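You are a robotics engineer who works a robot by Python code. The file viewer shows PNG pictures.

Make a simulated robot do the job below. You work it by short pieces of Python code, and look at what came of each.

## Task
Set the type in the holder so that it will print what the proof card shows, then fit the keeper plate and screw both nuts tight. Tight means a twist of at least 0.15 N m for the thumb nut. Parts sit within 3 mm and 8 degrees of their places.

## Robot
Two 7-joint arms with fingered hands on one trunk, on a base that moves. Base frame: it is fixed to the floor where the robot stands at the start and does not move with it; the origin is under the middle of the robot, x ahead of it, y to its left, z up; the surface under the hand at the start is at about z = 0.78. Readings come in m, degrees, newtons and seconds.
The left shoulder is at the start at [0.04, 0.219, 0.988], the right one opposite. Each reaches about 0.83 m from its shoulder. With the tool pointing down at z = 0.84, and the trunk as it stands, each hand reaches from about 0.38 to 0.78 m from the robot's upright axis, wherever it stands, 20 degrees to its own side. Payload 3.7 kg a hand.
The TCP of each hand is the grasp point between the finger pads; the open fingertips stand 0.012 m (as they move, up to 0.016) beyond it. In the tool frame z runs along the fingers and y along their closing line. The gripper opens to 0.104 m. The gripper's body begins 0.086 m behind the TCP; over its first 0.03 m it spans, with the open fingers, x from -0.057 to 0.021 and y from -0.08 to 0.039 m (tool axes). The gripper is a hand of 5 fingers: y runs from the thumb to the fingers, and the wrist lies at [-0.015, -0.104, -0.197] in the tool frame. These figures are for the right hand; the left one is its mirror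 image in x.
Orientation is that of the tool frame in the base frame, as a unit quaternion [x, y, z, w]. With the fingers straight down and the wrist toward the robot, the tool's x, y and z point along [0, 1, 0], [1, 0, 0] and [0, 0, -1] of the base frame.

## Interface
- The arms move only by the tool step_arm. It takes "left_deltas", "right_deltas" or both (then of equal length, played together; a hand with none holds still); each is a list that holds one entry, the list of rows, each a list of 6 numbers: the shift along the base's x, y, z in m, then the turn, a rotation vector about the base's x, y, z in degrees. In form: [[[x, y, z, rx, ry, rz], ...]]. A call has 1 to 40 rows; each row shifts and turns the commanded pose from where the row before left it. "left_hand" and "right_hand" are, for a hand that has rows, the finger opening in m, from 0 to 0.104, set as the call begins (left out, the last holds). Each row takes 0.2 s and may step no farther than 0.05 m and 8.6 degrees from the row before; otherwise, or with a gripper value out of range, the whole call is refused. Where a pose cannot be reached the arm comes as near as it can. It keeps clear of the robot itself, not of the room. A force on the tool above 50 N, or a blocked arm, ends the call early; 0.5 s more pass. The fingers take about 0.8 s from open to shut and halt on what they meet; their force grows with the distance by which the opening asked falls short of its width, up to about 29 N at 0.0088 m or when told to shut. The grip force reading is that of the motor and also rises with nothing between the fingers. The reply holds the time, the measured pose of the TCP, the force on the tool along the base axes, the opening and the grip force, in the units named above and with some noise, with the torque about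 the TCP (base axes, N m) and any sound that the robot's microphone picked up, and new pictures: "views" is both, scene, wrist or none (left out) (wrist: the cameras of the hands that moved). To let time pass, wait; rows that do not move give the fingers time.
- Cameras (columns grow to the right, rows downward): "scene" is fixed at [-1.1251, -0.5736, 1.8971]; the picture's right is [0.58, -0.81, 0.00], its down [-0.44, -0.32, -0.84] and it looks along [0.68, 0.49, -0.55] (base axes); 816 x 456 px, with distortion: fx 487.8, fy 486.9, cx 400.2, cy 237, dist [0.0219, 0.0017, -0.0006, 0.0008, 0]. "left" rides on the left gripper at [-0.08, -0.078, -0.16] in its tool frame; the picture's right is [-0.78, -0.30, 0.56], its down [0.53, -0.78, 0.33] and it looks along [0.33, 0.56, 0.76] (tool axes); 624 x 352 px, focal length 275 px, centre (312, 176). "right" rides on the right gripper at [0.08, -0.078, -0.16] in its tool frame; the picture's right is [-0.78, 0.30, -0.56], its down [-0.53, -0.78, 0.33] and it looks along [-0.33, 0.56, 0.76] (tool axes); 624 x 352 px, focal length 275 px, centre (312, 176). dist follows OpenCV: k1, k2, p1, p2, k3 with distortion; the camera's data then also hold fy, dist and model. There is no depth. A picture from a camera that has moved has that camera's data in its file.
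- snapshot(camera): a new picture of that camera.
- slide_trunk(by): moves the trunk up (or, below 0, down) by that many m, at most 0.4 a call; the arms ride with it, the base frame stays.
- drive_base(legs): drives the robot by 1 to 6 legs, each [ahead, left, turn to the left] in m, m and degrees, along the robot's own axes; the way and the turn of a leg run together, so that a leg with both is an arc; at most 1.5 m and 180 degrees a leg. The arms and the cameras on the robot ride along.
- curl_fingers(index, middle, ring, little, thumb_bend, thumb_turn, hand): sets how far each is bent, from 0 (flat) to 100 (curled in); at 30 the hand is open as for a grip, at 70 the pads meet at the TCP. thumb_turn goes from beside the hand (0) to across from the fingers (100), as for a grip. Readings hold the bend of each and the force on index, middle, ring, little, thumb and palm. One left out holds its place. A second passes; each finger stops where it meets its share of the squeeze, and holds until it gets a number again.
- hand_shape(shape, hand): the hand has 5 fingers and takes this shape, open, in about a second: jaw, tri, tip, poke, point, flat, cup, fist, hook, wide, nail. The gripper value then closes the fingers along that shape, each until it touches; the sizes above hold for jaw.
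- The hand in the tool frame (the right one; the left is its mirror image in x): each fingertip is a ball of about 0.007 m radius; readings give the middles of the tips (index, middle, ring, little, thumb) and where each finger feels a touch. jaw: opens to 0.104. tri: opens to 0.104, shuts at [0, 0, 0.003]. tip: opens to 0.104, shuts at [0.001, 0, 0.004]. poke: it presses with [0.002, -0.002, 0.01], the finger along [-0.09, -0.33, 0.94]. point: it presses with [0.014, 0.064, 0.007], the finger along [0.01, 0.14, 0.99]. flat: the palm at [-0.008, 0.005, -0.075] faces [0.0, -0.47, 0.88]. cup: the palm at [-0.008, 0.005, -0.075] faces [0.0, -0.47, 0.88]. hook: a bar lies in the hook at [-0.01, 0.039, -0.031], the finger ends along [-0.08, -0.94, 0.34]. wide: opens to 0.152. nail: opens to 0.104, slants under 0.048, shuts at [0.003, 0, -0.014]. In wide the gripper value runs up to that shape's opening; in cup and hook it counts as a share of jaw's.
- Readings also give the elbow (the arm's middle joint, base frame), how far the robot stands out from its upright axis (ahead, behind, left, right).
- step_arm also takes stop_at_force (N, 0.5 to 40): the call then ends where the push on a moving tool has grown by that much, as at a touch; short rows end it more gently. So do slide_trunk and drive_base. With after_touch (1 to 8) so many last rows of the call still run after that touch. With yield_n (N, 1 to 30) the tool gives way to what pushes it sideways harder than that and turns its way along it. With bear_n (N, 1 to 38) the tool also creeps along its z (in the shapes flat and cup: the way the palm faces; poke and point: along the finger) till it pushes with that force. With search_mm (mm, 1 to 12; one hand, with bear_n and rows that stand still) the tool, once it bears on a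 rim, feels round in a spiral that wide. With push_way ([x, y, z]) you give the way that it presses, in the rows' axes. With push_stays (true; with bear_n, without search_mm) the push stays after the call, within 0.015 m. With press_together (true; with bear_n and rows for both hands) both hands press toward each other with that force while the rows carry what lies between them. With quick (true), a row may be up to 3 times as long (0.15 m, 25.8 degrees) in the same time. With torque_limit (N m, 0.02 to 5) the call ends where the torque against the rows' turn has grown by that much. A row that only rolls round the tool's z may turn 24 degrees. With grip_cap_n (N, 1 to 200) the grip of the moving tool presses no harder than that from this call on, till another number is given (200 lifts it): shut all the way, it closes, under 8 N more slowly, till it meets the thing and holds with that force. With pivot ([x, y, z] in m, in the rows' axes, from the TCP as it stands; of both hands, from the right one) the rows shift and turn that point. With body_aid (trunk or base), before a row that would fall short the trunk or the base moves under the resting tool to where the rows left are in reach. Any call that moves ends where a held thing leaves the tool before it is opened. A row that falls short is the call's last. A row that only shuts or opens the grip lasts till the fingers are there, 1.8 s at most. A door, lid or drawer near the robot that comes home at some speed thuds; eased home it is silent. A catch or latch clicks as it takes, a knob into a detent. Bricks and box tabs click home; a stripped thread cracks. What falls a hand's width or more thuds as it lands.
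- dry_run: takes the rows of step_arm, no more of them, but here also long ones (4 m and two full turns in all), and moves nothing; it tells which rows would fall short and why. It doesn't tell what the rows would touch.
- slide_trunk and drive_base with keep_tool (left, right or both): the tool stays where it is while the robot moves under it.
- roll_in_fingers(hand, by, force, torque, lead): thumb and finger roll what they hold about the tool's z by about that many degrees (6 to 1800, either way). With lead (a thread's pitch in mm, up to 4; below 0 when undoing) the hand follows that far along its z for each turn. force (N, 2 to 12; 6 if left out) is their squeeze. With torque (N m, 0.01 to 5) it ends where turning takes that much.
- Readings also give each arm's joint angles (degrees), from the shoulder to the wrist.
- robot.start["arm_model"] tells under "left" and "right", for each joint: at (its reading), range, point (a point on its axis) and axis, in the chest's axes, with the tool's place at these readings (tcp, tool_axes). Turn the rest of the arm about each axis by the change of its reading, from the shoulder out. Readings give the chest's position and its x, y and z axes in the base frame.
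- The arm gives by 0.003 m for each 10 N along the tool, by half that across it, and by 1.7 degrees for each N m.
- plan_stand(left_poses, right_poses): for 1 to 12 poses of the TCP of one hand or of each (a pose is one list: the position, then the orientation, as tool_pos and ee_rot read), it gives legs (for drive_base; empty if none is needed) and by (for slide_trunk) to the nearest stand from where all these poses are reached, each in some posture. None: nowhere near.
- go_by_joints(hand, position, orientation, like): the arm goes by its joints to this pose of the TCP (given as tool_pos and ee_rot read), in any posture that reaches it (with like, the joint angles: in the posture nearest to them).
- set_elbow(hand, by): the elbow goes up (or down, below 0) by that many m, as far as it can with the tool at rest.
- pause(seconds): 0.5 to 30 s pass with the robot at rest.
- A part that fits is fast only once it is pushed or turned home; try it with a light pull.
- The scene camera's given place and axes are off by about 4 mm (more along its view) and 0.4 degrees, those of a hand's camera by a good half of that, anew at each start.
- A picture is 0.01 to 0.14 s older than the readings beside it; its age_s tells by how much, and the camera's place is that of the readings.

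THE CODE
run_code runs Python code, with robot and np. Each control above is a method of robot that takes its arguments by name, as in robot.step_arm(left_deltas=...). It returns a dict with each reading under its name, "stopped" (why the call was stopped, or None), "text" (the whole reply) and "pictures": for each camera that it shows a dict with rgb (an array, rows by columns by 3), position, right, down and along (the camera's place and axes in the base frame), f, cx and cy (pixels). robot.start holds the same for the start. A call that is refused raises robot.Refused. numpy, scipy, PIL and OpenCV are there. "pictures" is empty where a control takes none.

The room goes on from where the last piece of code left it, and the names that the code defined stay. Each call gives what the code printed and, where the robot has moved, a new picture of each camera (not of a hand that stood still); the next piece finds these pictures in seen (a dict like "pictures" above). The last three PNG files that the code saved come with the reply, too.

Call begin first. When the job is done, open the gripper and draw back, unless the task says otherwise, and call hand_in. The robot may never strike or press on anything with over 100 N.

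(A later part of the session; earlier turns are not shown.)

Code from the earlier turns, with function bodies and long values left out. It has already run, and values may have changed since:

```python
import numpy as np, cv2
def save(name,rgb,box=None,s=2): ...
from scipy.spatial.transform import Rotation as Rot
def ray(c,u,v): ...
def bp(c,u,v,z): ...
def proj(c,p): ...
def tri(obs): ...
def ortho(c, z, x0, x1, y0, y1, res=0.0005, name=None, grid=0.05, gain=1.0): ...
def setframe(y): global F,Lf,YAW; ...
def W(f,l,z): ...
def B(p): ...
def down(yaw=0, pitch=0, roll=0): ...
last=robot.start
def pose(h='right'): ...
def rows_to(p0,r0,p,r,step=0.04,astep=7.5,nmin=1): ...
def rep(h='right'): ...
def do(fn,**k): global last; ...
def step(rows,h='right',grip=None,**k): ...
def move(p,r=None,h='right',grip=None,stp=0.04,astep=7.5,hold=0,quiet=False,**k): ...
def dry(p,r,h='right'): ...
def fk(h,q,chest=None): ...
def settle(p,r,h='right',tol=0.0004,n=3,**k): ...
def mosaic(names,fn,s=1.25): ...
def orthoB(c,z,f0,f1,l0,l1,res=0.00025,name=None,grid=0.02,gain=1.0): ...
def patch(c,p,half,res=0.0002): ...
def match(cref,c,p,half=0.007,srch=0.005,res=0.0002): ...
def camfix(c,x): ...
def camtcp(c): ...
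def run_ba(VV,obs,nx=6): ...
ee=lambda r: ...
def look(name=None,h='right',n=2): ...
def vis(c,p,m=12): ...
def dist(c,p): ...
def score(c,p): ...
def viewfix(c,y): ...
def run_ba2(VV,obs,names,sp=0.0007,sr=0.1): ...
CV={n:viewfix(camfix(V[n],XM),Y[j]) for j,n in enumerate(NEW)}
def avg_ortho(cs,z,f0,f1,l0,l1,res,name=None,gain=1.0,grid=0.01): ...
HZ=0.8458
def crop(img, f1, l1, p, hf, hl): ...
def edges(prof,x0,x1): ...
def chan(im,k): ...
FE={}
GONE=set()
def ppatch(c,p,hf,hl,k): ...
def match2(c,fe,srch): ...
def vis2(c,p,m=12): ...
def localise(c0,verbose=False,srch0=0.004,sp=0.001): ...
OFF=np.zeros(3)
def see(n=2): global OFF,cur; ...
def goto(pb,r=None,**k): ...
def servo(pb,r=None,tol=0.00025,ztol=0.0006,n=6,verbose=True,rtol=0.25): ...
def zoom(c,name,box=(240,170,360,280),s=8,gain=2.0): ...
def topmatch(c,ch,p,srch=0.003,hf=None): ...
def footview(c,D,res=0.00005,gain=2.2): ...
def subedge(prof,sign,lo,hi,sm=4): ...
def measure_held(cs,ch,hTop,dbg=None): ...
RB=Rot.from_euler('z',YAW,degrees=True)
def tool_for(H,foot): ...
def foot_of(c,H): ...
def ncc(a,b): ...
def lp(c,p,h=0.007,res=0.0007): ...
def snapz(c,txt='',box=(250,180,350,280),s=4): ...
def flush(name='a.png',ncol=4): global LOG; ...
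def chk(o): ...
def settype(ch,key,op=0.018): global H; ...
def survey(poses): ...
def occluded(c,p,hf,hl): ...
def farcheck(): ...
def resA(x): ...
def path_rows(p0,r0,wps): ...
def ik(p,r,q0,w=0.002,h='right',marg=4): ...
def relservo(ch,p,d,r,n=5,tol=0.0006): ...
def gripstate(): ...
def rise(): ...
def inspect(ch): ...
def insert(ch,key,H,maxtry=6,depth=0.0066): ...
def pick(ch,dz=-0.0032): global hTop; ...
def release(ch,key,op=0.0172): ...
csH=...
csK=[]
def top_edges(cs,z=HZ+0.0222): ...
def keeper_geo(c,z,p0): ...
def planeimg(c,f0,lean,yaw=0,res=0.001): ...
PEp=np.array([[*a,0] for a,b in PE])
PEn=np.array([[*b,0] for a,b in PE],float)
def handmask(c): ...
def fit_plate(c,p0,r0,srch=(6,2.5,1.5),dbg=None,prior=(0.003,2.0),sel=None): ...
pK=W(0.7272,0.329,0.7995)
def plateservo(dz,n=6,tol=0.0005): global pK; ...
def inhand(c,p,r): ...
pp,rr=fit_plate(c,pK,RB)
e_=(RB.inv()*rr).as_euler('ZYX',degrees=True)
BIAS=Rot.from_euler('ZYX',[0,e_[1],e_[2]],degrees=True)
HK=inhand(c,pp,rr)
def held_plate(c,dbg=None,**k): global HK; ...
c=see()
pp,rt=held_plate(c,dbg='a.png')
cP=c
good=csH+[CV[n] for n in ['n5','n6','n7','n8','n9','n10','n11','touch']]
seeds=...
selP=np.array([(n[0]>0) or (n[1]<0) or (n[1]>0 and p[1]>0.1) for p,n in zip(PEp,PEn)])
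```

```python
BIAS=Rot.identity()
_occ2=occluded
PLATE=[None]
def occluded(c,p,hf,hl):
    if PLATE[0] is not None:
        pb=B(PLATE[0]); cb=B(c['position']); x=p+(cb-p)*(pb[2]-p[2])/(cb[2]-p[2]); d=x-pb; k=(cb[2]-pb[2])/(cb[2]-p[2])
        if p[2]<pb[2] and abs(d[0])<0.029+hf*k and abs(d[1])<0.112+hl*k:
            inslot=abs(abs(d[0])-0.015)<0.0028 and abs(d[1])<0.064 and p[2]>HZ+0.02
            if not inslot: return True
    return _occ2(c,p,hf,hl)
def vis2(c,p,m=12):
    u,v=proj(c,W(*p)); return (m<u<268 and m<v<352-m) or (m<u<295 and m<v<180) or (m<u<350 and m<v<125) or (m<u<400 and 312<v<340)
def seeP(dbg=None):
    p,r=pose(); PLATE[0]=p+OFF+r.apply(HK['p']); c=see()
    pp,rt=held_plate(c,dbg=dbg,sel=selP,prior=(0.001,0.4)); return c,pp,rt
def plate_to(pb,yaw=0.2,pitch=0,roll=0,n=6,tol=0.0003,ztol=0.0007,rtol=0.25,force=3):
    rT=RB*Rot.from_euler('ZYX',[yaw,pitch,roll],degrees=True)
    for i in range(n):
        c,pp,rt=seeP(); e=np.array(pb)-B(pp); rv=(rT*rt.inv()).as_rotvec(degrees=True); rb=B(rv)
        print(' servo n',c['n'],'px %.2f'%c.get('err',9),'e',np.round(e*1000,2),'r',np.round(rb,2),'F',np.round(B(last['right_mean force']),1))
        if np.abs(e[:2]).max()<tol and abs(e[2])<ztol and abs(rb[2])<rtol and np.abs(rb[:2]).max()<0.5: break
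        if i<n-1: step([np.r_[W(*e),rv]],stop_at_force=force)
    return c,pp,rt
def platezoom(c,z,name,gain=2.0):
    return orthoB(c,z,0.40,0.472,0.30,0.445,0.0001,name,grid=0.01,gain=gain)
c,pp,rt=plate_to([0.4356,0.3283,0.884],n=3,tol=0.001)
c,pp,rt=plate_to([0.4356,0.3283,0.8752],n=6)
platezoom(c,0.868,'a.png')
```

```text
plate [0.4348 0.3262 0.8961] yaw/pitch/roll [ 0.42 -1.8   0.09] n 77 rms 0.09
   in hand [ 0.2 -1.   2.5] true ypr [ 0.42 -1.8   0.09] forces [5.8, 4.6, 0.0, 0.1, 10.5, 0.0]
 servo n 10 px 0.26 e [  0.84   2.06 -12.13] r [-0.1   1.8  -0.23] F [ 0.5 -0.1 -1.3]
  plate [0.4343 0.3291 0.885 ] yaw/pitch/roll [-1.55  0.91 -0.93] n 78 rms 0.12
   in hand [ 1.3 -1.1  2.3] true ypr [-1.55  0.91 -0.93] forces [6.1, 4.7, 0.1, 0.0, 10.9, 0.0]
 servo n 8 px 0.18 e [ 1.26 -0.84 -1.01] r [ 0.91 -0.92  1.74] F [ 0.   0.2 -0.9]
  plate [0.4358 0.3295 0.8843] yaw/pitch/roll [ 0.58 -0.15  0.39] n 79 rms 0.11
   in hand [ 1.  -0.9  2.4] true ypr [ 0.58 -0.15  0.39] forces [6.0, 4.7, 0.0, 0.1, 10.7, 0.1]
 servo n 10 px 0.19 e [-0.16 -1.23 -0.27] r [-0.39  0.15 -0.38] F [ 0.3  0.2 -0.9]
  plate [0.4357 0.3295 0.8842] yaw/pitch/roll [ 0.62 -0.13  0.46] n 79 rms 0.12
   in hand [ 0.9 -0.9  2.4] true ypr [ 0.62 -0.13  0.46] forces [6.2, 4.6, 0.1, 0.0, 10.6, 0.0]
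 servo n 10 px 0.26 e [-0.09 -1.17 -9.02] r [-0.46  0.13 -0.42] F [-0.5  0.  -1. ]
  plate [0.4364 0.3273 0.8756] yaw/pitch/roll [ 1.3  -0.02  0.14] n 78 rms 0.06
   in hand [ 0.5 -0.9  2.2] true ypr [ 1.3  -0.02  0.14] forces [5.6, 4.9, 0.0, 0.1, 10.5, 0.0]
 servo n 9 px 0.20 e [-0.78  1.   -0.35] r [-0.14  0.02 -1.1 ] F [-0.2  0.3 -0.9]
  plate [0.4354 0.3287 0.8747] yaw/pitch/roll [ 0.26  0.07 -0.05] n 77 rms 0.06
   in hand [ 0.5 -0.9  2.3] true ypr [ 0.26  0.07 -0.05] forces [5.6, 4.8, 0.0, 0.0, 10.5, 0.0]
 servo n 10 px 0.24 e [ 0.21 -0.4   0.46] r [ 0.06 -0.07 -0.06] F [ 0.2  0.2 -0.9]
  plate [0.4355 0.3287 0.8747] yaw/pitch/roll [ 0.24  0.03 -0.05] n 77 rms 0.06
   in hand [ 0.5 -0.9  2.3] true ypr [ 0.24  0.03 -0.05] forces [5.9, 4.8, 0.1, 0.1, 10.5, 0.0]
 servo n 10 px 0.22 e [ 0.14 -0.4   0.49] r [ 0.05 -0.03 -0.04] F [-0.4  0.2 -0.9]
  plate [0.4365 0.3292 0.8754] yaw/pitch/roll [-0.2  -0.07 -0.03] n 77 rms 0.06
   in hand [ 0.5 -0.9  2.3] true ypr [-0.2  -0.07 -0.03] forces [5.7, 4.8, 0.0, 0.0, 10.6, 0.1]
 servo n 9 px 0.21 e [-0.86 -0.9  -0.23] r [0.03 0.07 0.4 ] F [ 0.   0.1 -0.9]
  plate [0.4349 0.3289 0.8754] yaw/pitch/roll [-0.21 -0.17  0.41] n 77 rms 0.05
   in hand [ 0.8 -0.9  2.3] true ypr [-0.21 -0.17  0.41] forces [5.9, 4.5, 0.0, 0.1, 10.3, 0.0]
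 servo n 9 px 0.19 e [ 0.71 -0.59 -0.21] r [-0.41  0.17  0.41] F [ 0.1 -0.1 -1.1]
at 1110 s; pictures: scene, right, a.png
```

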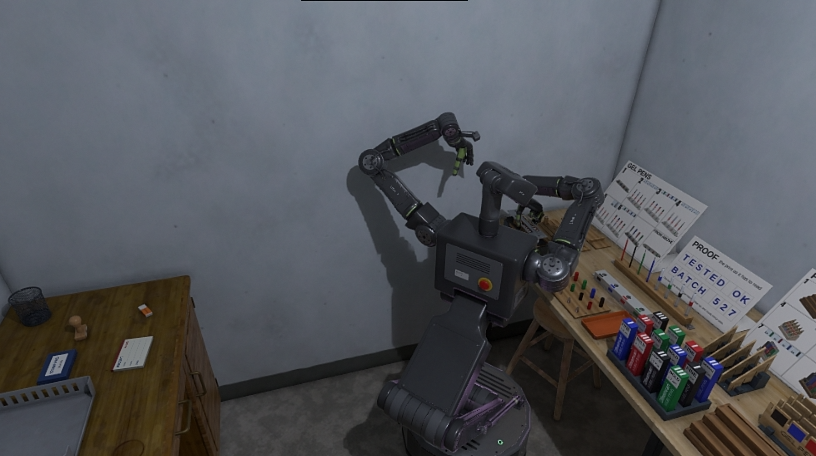

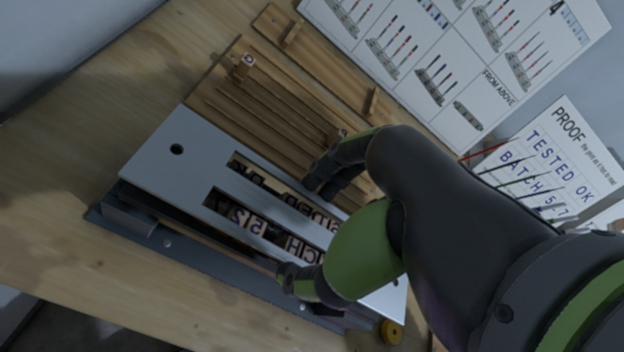

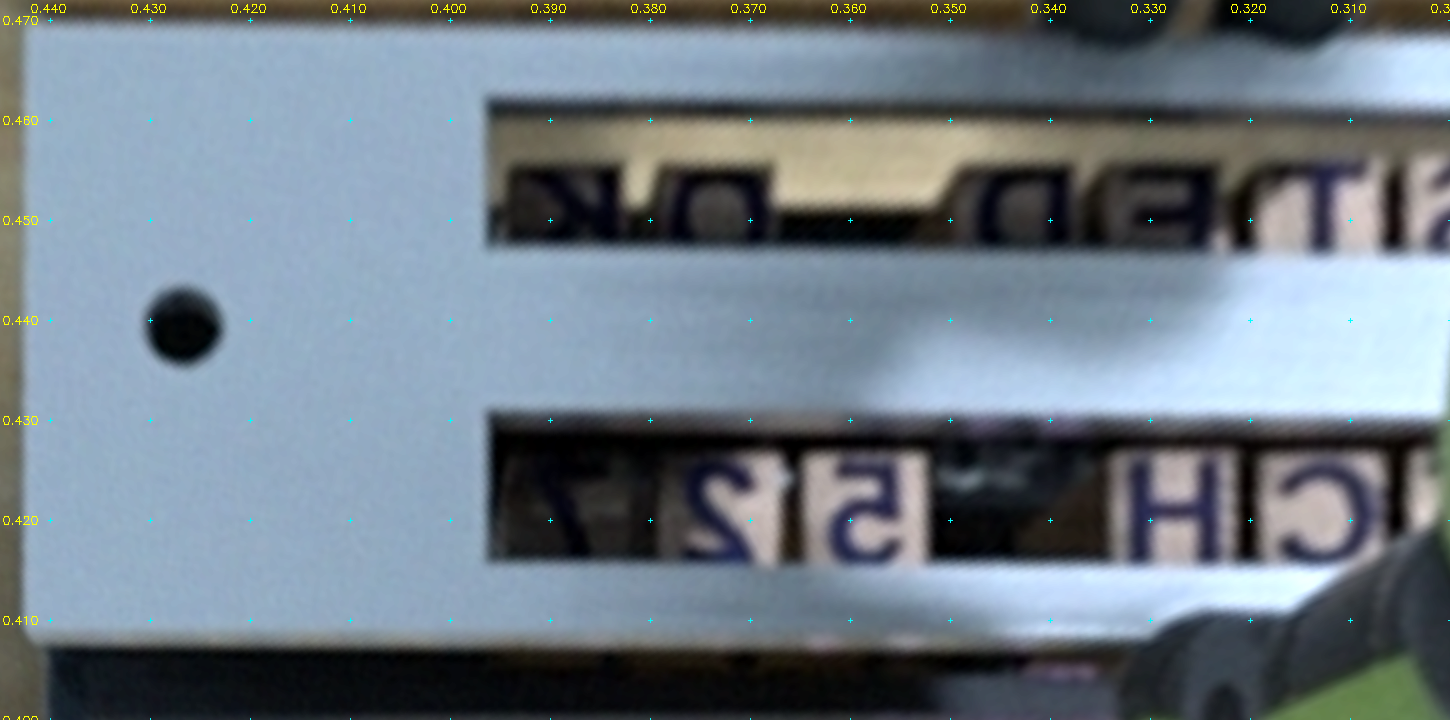

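```python
_fit=fit_plate
import io,contextlib
def quiet(fn,*a,**k):
    with contextlib.redirect_stdout(io.StringIO()): return fn(*a,**k)
tgt=np.array([0.4356,0.3283,0])
def pstate():
    c,pp,rt=quiet(seeP); e=(B(pp)-tgt)*1000; ypr=(RB.inv()*rt).as_euler('ZYX',degrees=True); Fm=B(last['right_mean force'])
    print(' plate',np.round(e,1),'ypr',np.round(ypr,2),'F',np.round(Fm,1),'inhand',np.round(HK['p']*1000,1),'n',c['n']); return c,e/1000,ypr,Fm
c,e,ypr,Fm=pstate()
for i in range(8):
    cor=np.clip(-e[:2]*0.7,-0.0008,0.0008); dy=np.clip((0.2-ypr[0])*0.7,-0.6,0.6)
    o=step([W(cor[0],cor[1],-0.0012).tolist()+[0,0,dy]],stop_at_force=2.0); c,e,ypr,Fm=pstate()
    if Fm[2]>0.5: break
platezoom(c,0.868,'a.png')
```

```text
plate [-6.000e-01  7.000e-01  8.755e+02] ypr [-0.21 -0.08  0.4 ] F [-0.1  0.2 -1. ] inhand [ 0.8 -0.9  2.3] n 10
 plate [ 7.000e-01 -0.000e+00  8.735e+02] ypr [ 0.26 -0.3  -0.06] F [ 0.5 -0.2 -1.2] inhand [ 0.8 -0.9  2.3] n 10
 plate [ 4.000e-01 -1.200e+00  8.726e+02] ypr [ 0.23 -0.12  0.26] F [ 0.2 -0.4 -1. ] inhand [ 0.8 -0.9  2.3] n 10
 plate [ 2.000e-01 -2.000e-01  8.706e+02] ypr [ 0.27 -0.36  0.19] F [ 0.   0.  -1.1] inhand [ 0.8 -1.   2.2] n 14
 plate [ 1.000e-01 -5.000e-01  8.709e+02] ypr [ 0.82 -0.48  0.09] F [-0.1 -0.1 -1. ] inhand [ 0.4 -1.   2.2] n 13
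 plate [5.000e-01 2.000e-01 8.688e+02] ypr [-0.   -0.52  0.23] F [ 0.2 -0.1 -0.8] inhand [ 0.6 -1.   2.2] n 15
 plate [-3.000e-01  1.000e-01  8.678e+02] ypr [-0.15 -0.8   0.21] F [ 0.1 -0.1 -0.9] inhand [ 0.6 -1.3  2. ] n 14
 plate [-2.000e-01 -1.000e-01  8.662e+02] ypr [-0.15 -0.59  0.18] F [-0.2 -0.2 -0.7] inhand [ 0.7 -1.1  2.2] n 15
 plate [-1.000e-01 -2.000e-01  8.649e+02] ypr [0.29 0.2  0.23] F [ 0.1 -0.4 -1.3] inhand [ 0.7 -1.   2.4] n 15
at 1120 s; pictures: scene, right, a.png
```

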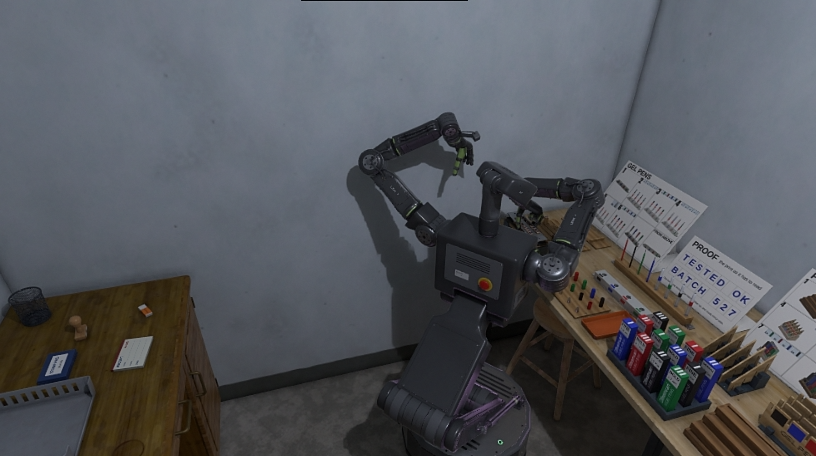

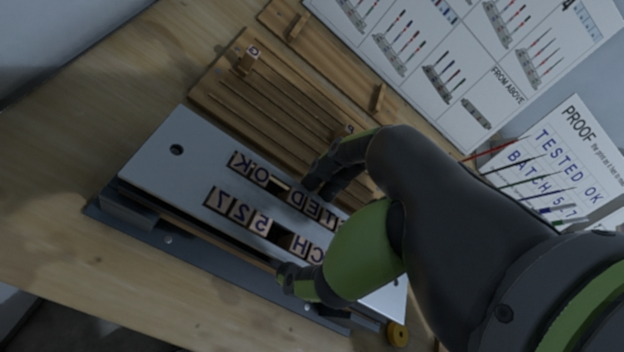

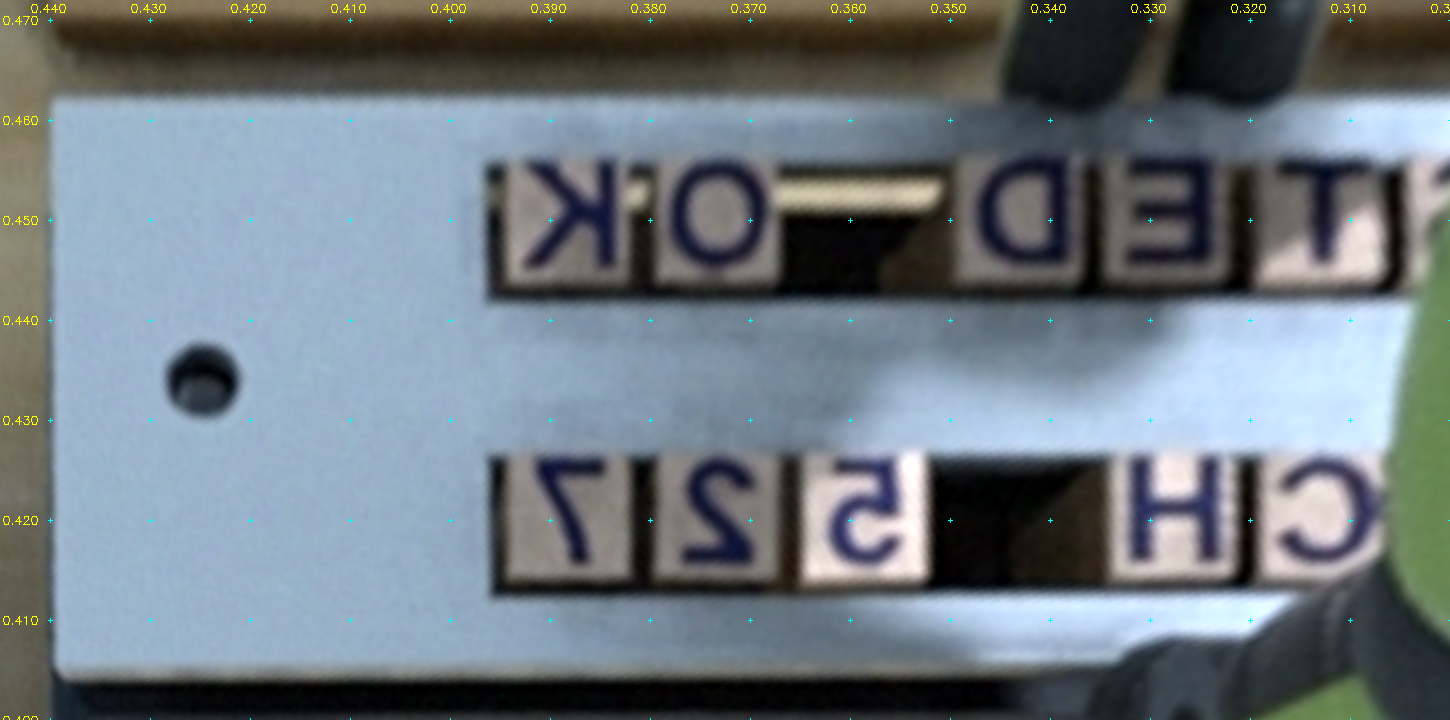

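```python
import inspect
c,e,ypr,Fm=pstate()
print(e,ypr,Fm)
rep()
```

```text
 plate [-2.000e-01 -1.000e-01  8.649e+02] ypr [0.31 0.27 0.22] F [-0.1  0.2 -1. ] inhand [ 0.7 -1.   2.4] n 15
[-1.53761529e-04 -1.18874616e-04  8.64904455e-01] [0.31241924 0.27424825 0.22302638] [-0.05630353  0.18474283 -1.        ]
t=1120.0 right B [0.4343 0.3291 0.8675] F [-0.3 -0.1 -0.5] w 0.052 g 11.9 elbowB [0.473 0.059 1.134] stop: None
at 1120 s; pictures: scene
```

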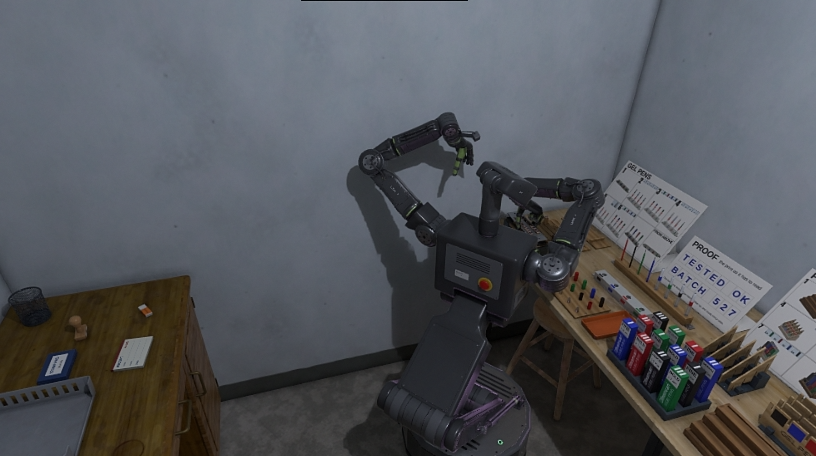

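```python
print(tgt)
for i in range(5):
    c,e,ypr,Fm=pstate()
    if Fm[2]>0.5: break
    cor=np.clip(-0.7*e[:2],-0.0006,0.0006); dy=float(np.clip((0.2-ypr[0])*0.7,-0.3,0.3))
    step([W(cor[0],cor[1],-0.0012).tolist()+[0,0,dy]],stop_at_force=2.0)
    print(last['stopped'])
c,e,ypr,Fm=pstate()
platezoom(c,e[2],'pz.png')
```

```text
[0.4356 0.3283 0.    ]
 plate [-2.000e-01 -1.000e-01  8.649e+02] ypr [0.35 0.33 0.26] F [ 0.3 -0.2 -0.7] inhand [ 0.7 -1.   2.4] n 15
None
 plate [-5.000e-01 -1.000e-01  8.637e+02] ypr [0.33 0.35 0.29] F [ 0.  -0.2 -1. ] inhand [ 0.7 -0.9  2.4] n 15
None
 plate [0.000e+00 6.000e-01 8.626e+02] ypr [0.29 0.29 0.06] F [ 0.2 -0.5 -0.9] inhand [ 0.7 -1.   2.3] n 14
None
 plate [-2.00e-01  1.00e+00  8.61e+02] ypr [0.22 0.26 0.2 ] F [-0.1 -0.  -0.8] inhand [ 0.8 -1.1  2.3] n 14
None
 plate [ 4.000e-01 -1.000e-01  8.599e+02] ypr [ 0.01 -0.02 -0.48] F [-0.2 -0.2 -1.1] inhand [ 0.9 -1.4  2.1] n 15
None
 plate [-2.000e-01 -2.000e-01  8.586e+02] ypr [ 0.36 -0.06 -0.53] F [ 0.1  0.2 -0.9] inhand [ 0.7 -1.3  2.2] n 16
at 1126 s; pictures: scene, right, pz.png
```

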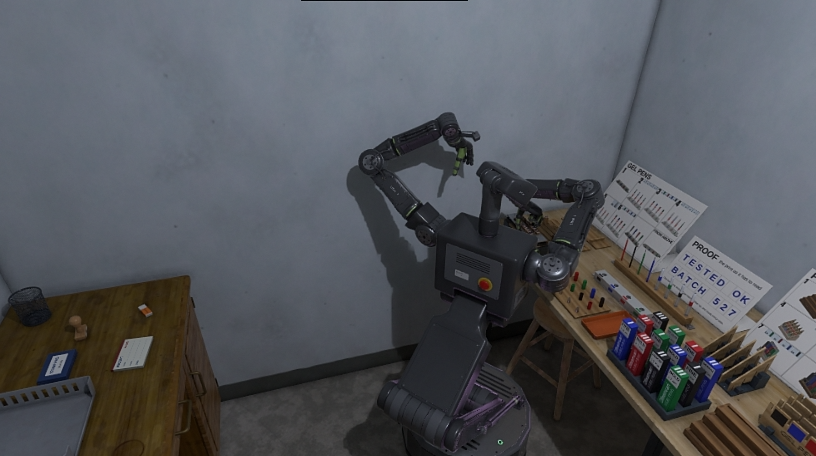

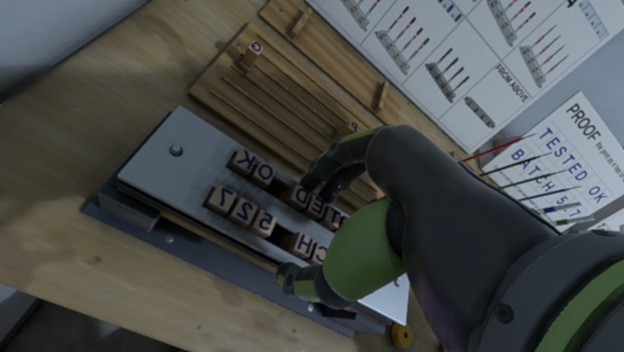

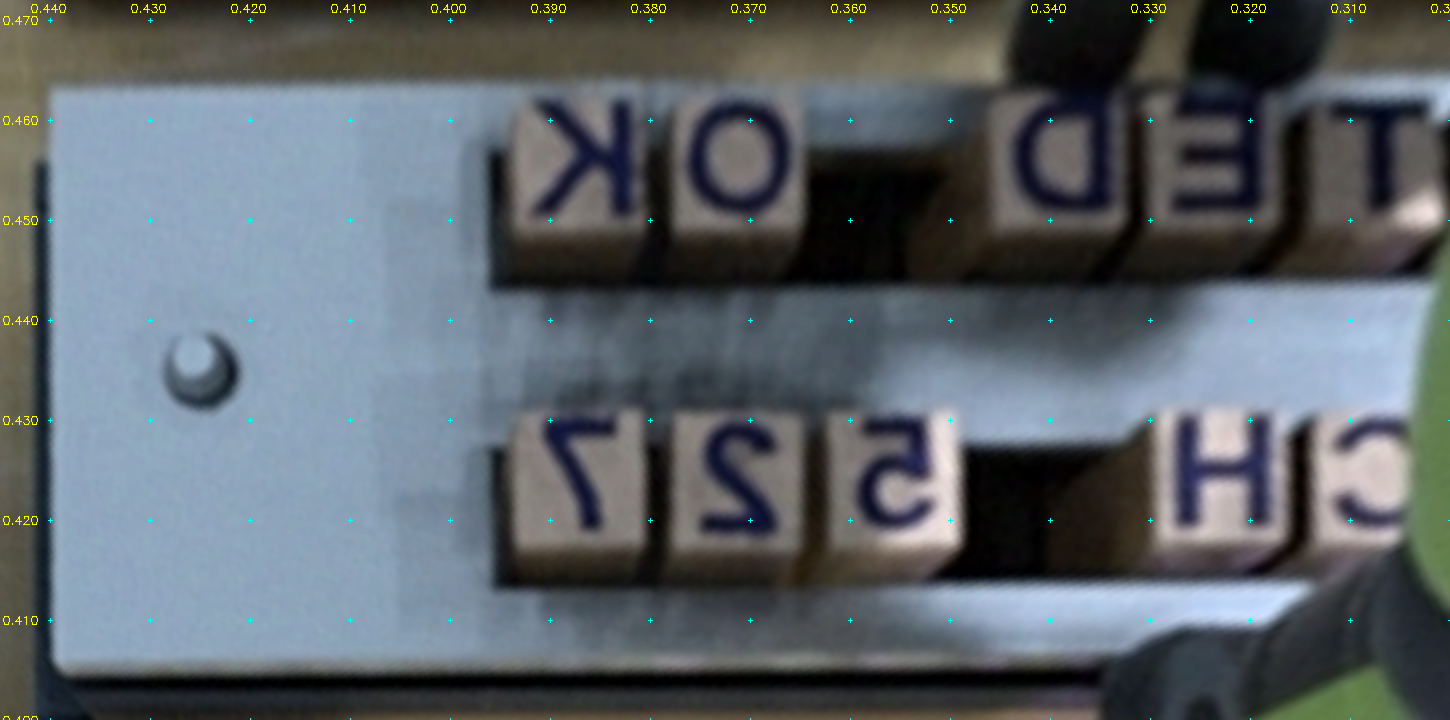

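```python
for i in range(9):
    c,e,ypr,Fm=pstate()
    if Fm[2]>0.5: break
    cor=np.clip(-0.5*e[:2],-0.0004,0.0004); dy=float(np.clip((0.2-ypr[0])*0.5,-0.2,0.2))
    step([W(cor[0],cor[1],-0.0013).tolist()+[0,0,dy]],stop_at_force=2.0)
    print(last['stopped'], last['right_finger forces'])
    if last['stopped']: break
c,e,ypr,Fm=pstate()
platezoom(c,e[2],'pz.png')
```

```text
plate [-1.000e-01 -2.000e-01  8.586e+02] ypr [ 0.39 -0.1  -0.52] F [-0.1 -0.1 -0.8] inhand [ 0.7 -1.3  2.2] n 16
None [5.5, 5.1, 0.0, 0.0, 10.9, 0.0]
 plate [1.00e-01 1.00e-01 8.57e+02] ypr [ 0.2  -0.3  -0.49] F [-0.1  0.3 -1.2] inhand [ 0.8 -1.4  2.2] n 16
None [5.6, 5.4, 0.0, 0.1, 10.7, 0.0]
 plate [-2.000e-01  1.000e-01  8.559e+02] ypr [ 0.33 -0.37 -0.7 ] F [-0.  -0.2 -0.8] inhand [ 0.8 -1.3  2.2] n 15
None [5.6, 5.2, 0.0, 0.1, 10.7, 0.1]
 plate [-1.000e-01  1.000e-01  8.557e+02] ypr [ 0.34 -0.34 -0.71] F [-0.3  0.1 -1. ] inhand [ 0.7 -1.1  2.3] n 15
None [5.5, 4.7, 0.1, 0.0, 10.3, 0.0]
 plate [ 3.000e-01 -3.000e-01  8.536e+02] ypr [ 0.15 -0.64  0.19] F [-0.2  0.3 -1.1] inhand [ 0.6 -1.1  2.3] n 14
None [5.6, 4.9, 0.0, 0.0, 10.3, 0.0]
 plate [0.000e+00 7.000e-01 8.525e+02] ypr [ 0.32 -0.24  0.19] F [-0.  -0.4 -1.1] inhand [ 0.5 -1.2  2.2] n 15
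None [5.7, 5.3, 0.0, 0.0, 10.4, 0.0]
 plate [-6.000e-01 -3.000e-01  8.509e+02] ypr [-0.34 -0.58 -0.87] F [ 0.7  0.4 -0.7] inhand [ 1.1 -1.2  2.2] n 15
None [5.6, 5.3, 0.1, 0.0, 10.6, 0.0]
 plate [-3.000e-01 -3.000e-01  8.502e+02] ypr [-0.49 -0.8  -1.02] F [-0.   0.8 -0.1] inhand [ 1.2 -1.2  2.2] n 14
stopped in row 1 (right hand): the force on the tool changed by as much as was asked; the commanded pose now lies on the row's line, as far along as the tool got [5.9, 4.9, 0.0, 0.1, 11.1, 0.0]
 plate [ 4.000e-01 -3.000e-01  8.499e+02] ypr [-0.07 -1.34 -1.02] F [-0.4  1.   0.7] inhand [ 1.1 -1.2  2.1] n 14
at 1135 s; pictures: scene, right, pz.png
```

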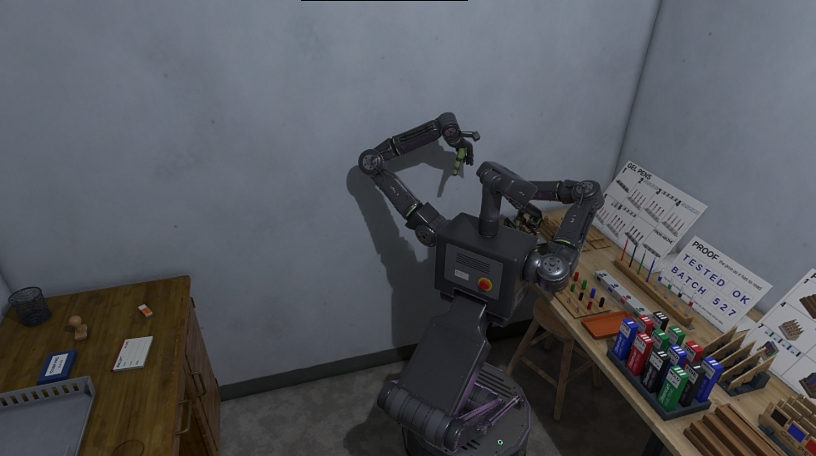

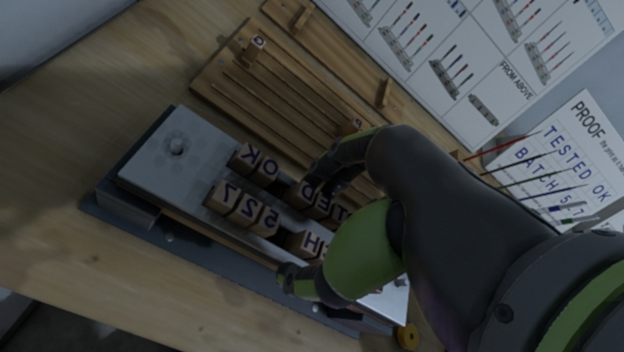

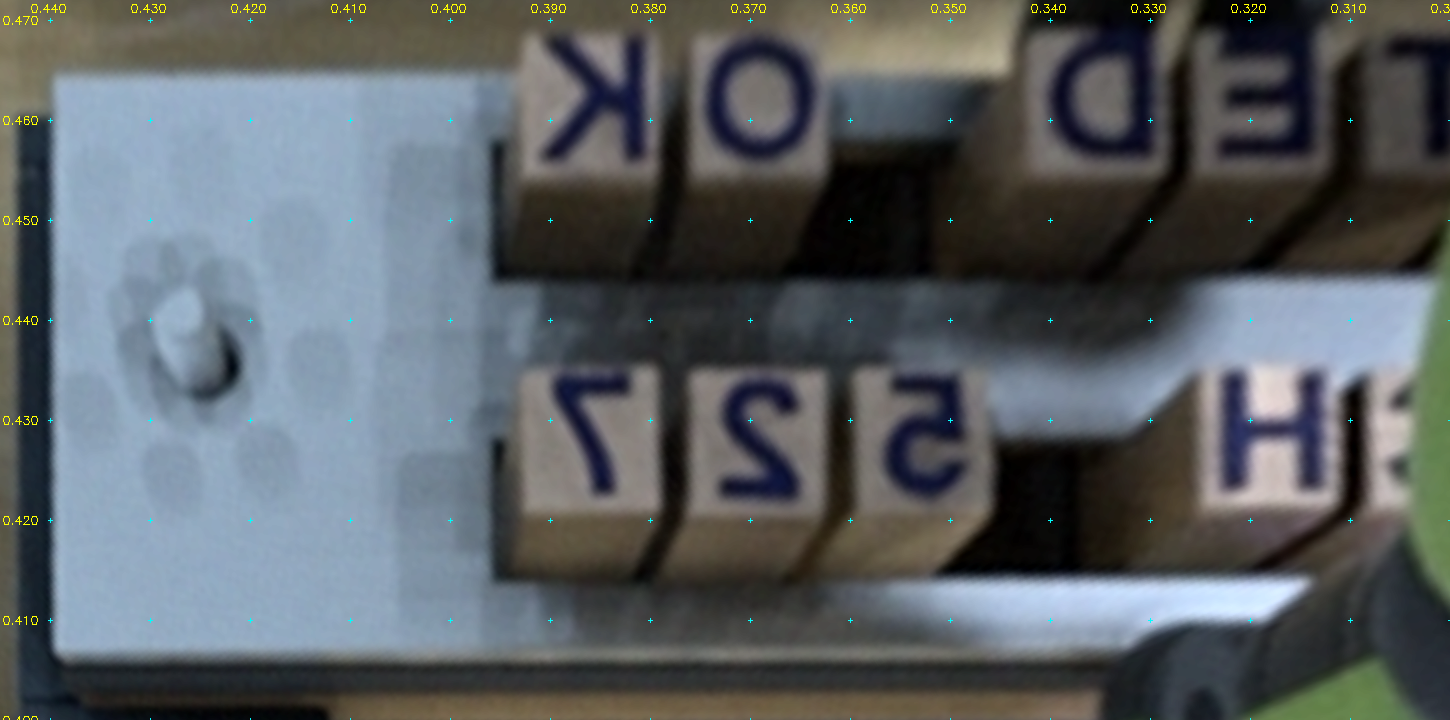

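```python
step([W(0,0,-0.001).tolist()+[0,0,0]],stop_at_force=2.0)
print(last['stopped'], last['right_finger forces'])
c,e,ypr,Fm=pstate()
step([[0]*6]*4,grip=0.074)
rep(); print(last['right_finger forces'])
step([W(0,0,0.01).tolist()+[0,0,0]]*5,stop_at_force=4)
rep()
PLATE[0]=W(0.4356,0.3283,0.8488)
c=see(); print(c['n'],c.get('err'))
orthoB(c,0.8488,0.39,0.48,0.21,0.45,0.00017,'pz.png',grid=0.01,gain=2.0)
```

```text
None [6.3, 5.0, 0.1, 0.1, 11.0, 0.0]
 plate [ 3.000e-01 -2.000e-01  8.498e+02] ypr [-0.06 -1.55 -1.04] F [0.8 0.4 1.5] inhand [ 1.1 -1.   2. ] n 14
t=1137.8 right B [0.4336 0.328  0.8514] F [-0.2 -0.   0.4] w 0.0745 g 0.0 elbowB [0.48  0.067 1.125] stop: None
[0.1, 0.0, 0.1, 0.1, 0.1, 0.1]
t=1140.2 right B [0.4356 0.33   0.9032] F [ 0.1 -0.  -0.6] w 0.0745 g 0.1 elbowB [0.471 0.055 1.148] stop: None
15 0.274734967628726
at 1141 s; pictures: scene, right, pz.png
```

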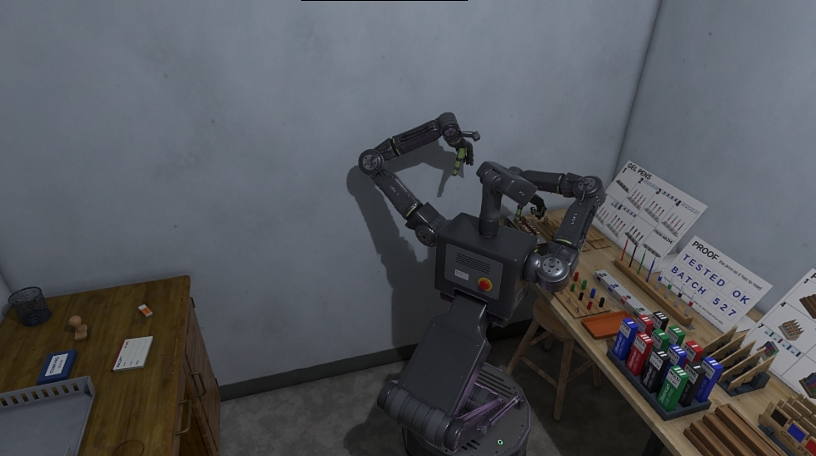

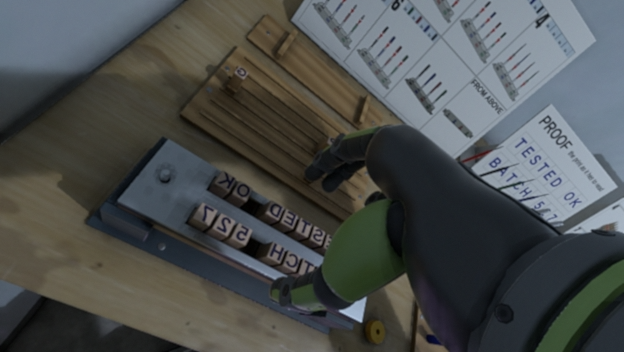

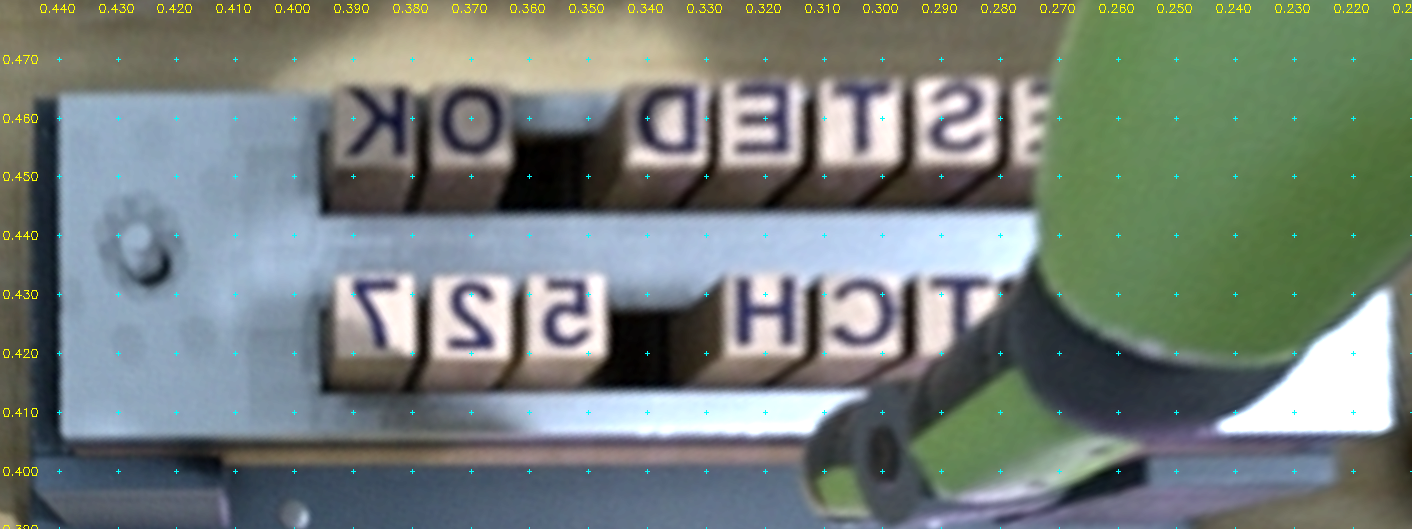

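```python
do(robot.hand_shape,shape='tip',hand='right')
step([[0]*6]*2,grip=0.04)
goto((0.46,0.19,0.93),down())
rep()
c=see(); print(c['n'],c.get('err'), B(c['position']))
orthoB(c,0.8488,0.39,0.48,0.20,0.45,0.00017,'pz.png',grid=0.01,gain=1.5)
save(c['rgb'],'r.png') if False else None
pp,rr=fit_plate(c,PLATE[0],RB*BIAS,sel=None) if False else (None,None)
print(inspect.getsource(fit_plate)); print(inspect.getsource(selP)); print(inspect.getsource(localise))
```

```text
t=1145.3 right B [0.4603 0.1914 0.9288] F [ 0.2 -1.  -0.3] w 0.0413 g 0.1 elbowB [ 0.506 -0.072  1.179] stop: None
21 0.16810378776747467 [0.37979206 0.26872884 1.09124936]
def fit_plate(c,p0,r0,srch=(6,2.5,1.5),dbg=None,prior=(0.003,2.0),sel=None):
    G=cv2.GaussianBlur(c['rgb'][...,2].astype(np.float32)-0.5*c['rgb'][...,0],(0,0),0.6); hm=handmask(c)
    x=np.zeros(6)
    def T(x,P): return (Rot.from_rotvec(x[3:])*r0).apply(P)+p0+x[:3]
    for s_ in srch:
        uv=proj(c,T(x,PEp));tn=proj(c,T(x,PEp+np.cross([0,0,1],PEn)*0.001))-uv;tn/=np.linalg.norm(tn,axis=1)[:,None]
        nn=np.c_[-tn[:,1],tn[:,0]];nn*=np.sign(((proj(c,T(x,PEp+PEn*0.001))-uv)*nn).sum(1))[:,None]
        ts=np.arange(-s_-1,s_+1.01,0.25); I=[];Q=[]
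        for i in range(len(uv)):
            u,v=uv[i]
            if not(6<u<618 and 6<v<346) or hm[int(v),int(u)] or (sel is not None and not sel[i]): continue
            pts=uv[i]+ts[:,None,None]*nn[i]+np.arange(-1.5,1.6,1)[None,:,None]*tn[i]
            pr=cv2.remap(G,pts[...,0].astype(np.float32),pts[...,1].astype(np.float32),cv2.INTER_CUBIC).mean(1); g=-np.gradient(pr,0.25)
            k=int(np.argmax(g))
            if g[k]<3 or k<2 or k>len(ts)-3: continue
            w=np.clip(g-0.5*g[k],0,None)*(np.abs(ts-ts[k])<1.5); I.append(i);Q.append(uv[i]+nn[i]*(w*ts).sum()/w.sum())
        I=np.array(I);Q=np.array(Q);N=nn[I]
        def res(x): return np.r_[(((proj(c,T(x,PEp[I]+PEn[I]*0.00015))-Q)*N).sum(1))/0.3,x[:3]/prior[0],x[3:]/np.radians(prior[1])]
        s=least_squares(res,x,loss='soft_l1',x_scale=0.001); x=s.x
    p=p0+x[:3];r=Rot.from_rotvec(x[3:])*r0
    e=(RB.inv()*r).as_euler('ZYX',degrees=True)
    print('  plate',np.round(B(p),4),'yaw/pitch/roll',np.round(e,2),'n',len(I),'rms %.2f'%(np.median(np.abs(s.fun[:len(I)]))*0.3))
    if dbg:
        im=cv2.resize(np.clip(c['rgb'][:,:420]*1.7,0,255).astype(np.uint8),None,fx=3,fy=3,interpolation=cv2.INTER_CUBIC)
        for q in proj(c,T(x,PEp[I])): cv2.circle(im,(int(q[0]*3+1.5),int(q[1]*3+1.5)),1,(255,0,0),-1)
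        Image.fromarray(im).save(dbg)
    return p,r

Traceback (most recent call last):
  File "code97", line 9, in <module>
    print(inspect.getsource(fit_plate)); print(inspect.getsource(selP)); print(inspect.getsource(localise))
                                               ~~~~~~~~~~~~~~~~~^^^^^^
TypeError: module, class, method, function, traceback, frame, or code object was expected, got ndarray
at 1146 s; pictures: scene, right, pz.png
```

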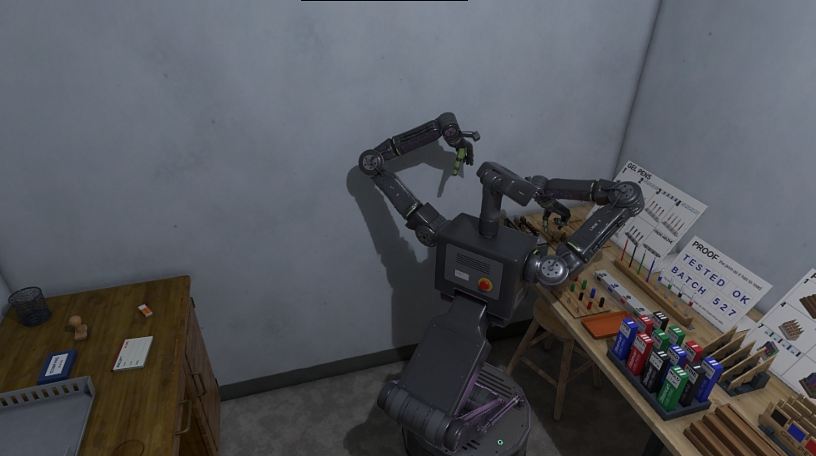

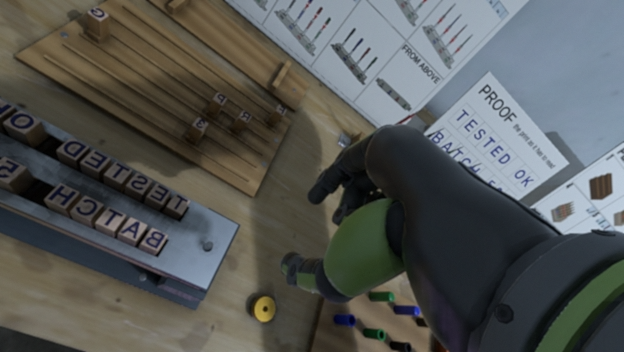

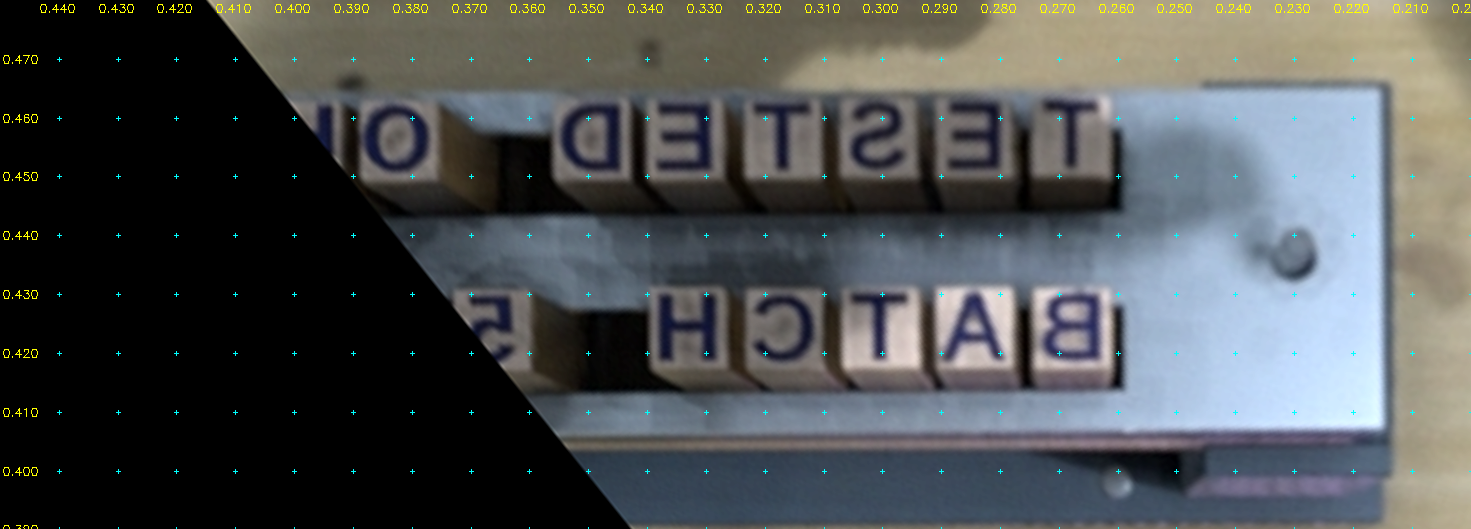

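```python
pp,rr=fit_plate(c,PLATE[0],RB*BIAS,sel=selP,dbg='dbg.png')
print(np.round((RB.inv()*rr*BIAS.inv()).as_euler('ZYX',degrees=True),2))
zoom(c,'z1.png',(230,280,300,340),10,1.5)
zoom(c,'z2.png',(310,110,390,170),10,1.5)
print(B(bp(c,(345,141),0.785)), B(bp(c,(264,309),0.795)))
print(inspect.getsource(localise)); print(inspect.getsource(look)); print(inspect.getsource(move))
```

```text
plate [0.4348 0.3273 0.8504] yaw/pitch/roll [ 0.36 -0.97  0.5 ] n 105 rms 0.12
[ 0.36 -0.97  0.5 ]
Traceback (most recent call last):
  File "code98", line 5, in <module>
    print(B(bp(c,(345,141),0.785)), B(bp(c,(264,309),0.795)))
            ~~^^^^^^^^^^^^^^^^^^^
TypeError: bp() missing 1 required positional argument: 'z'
at 1146 s; pictures: dbg.png, z1.png, z2.png
```

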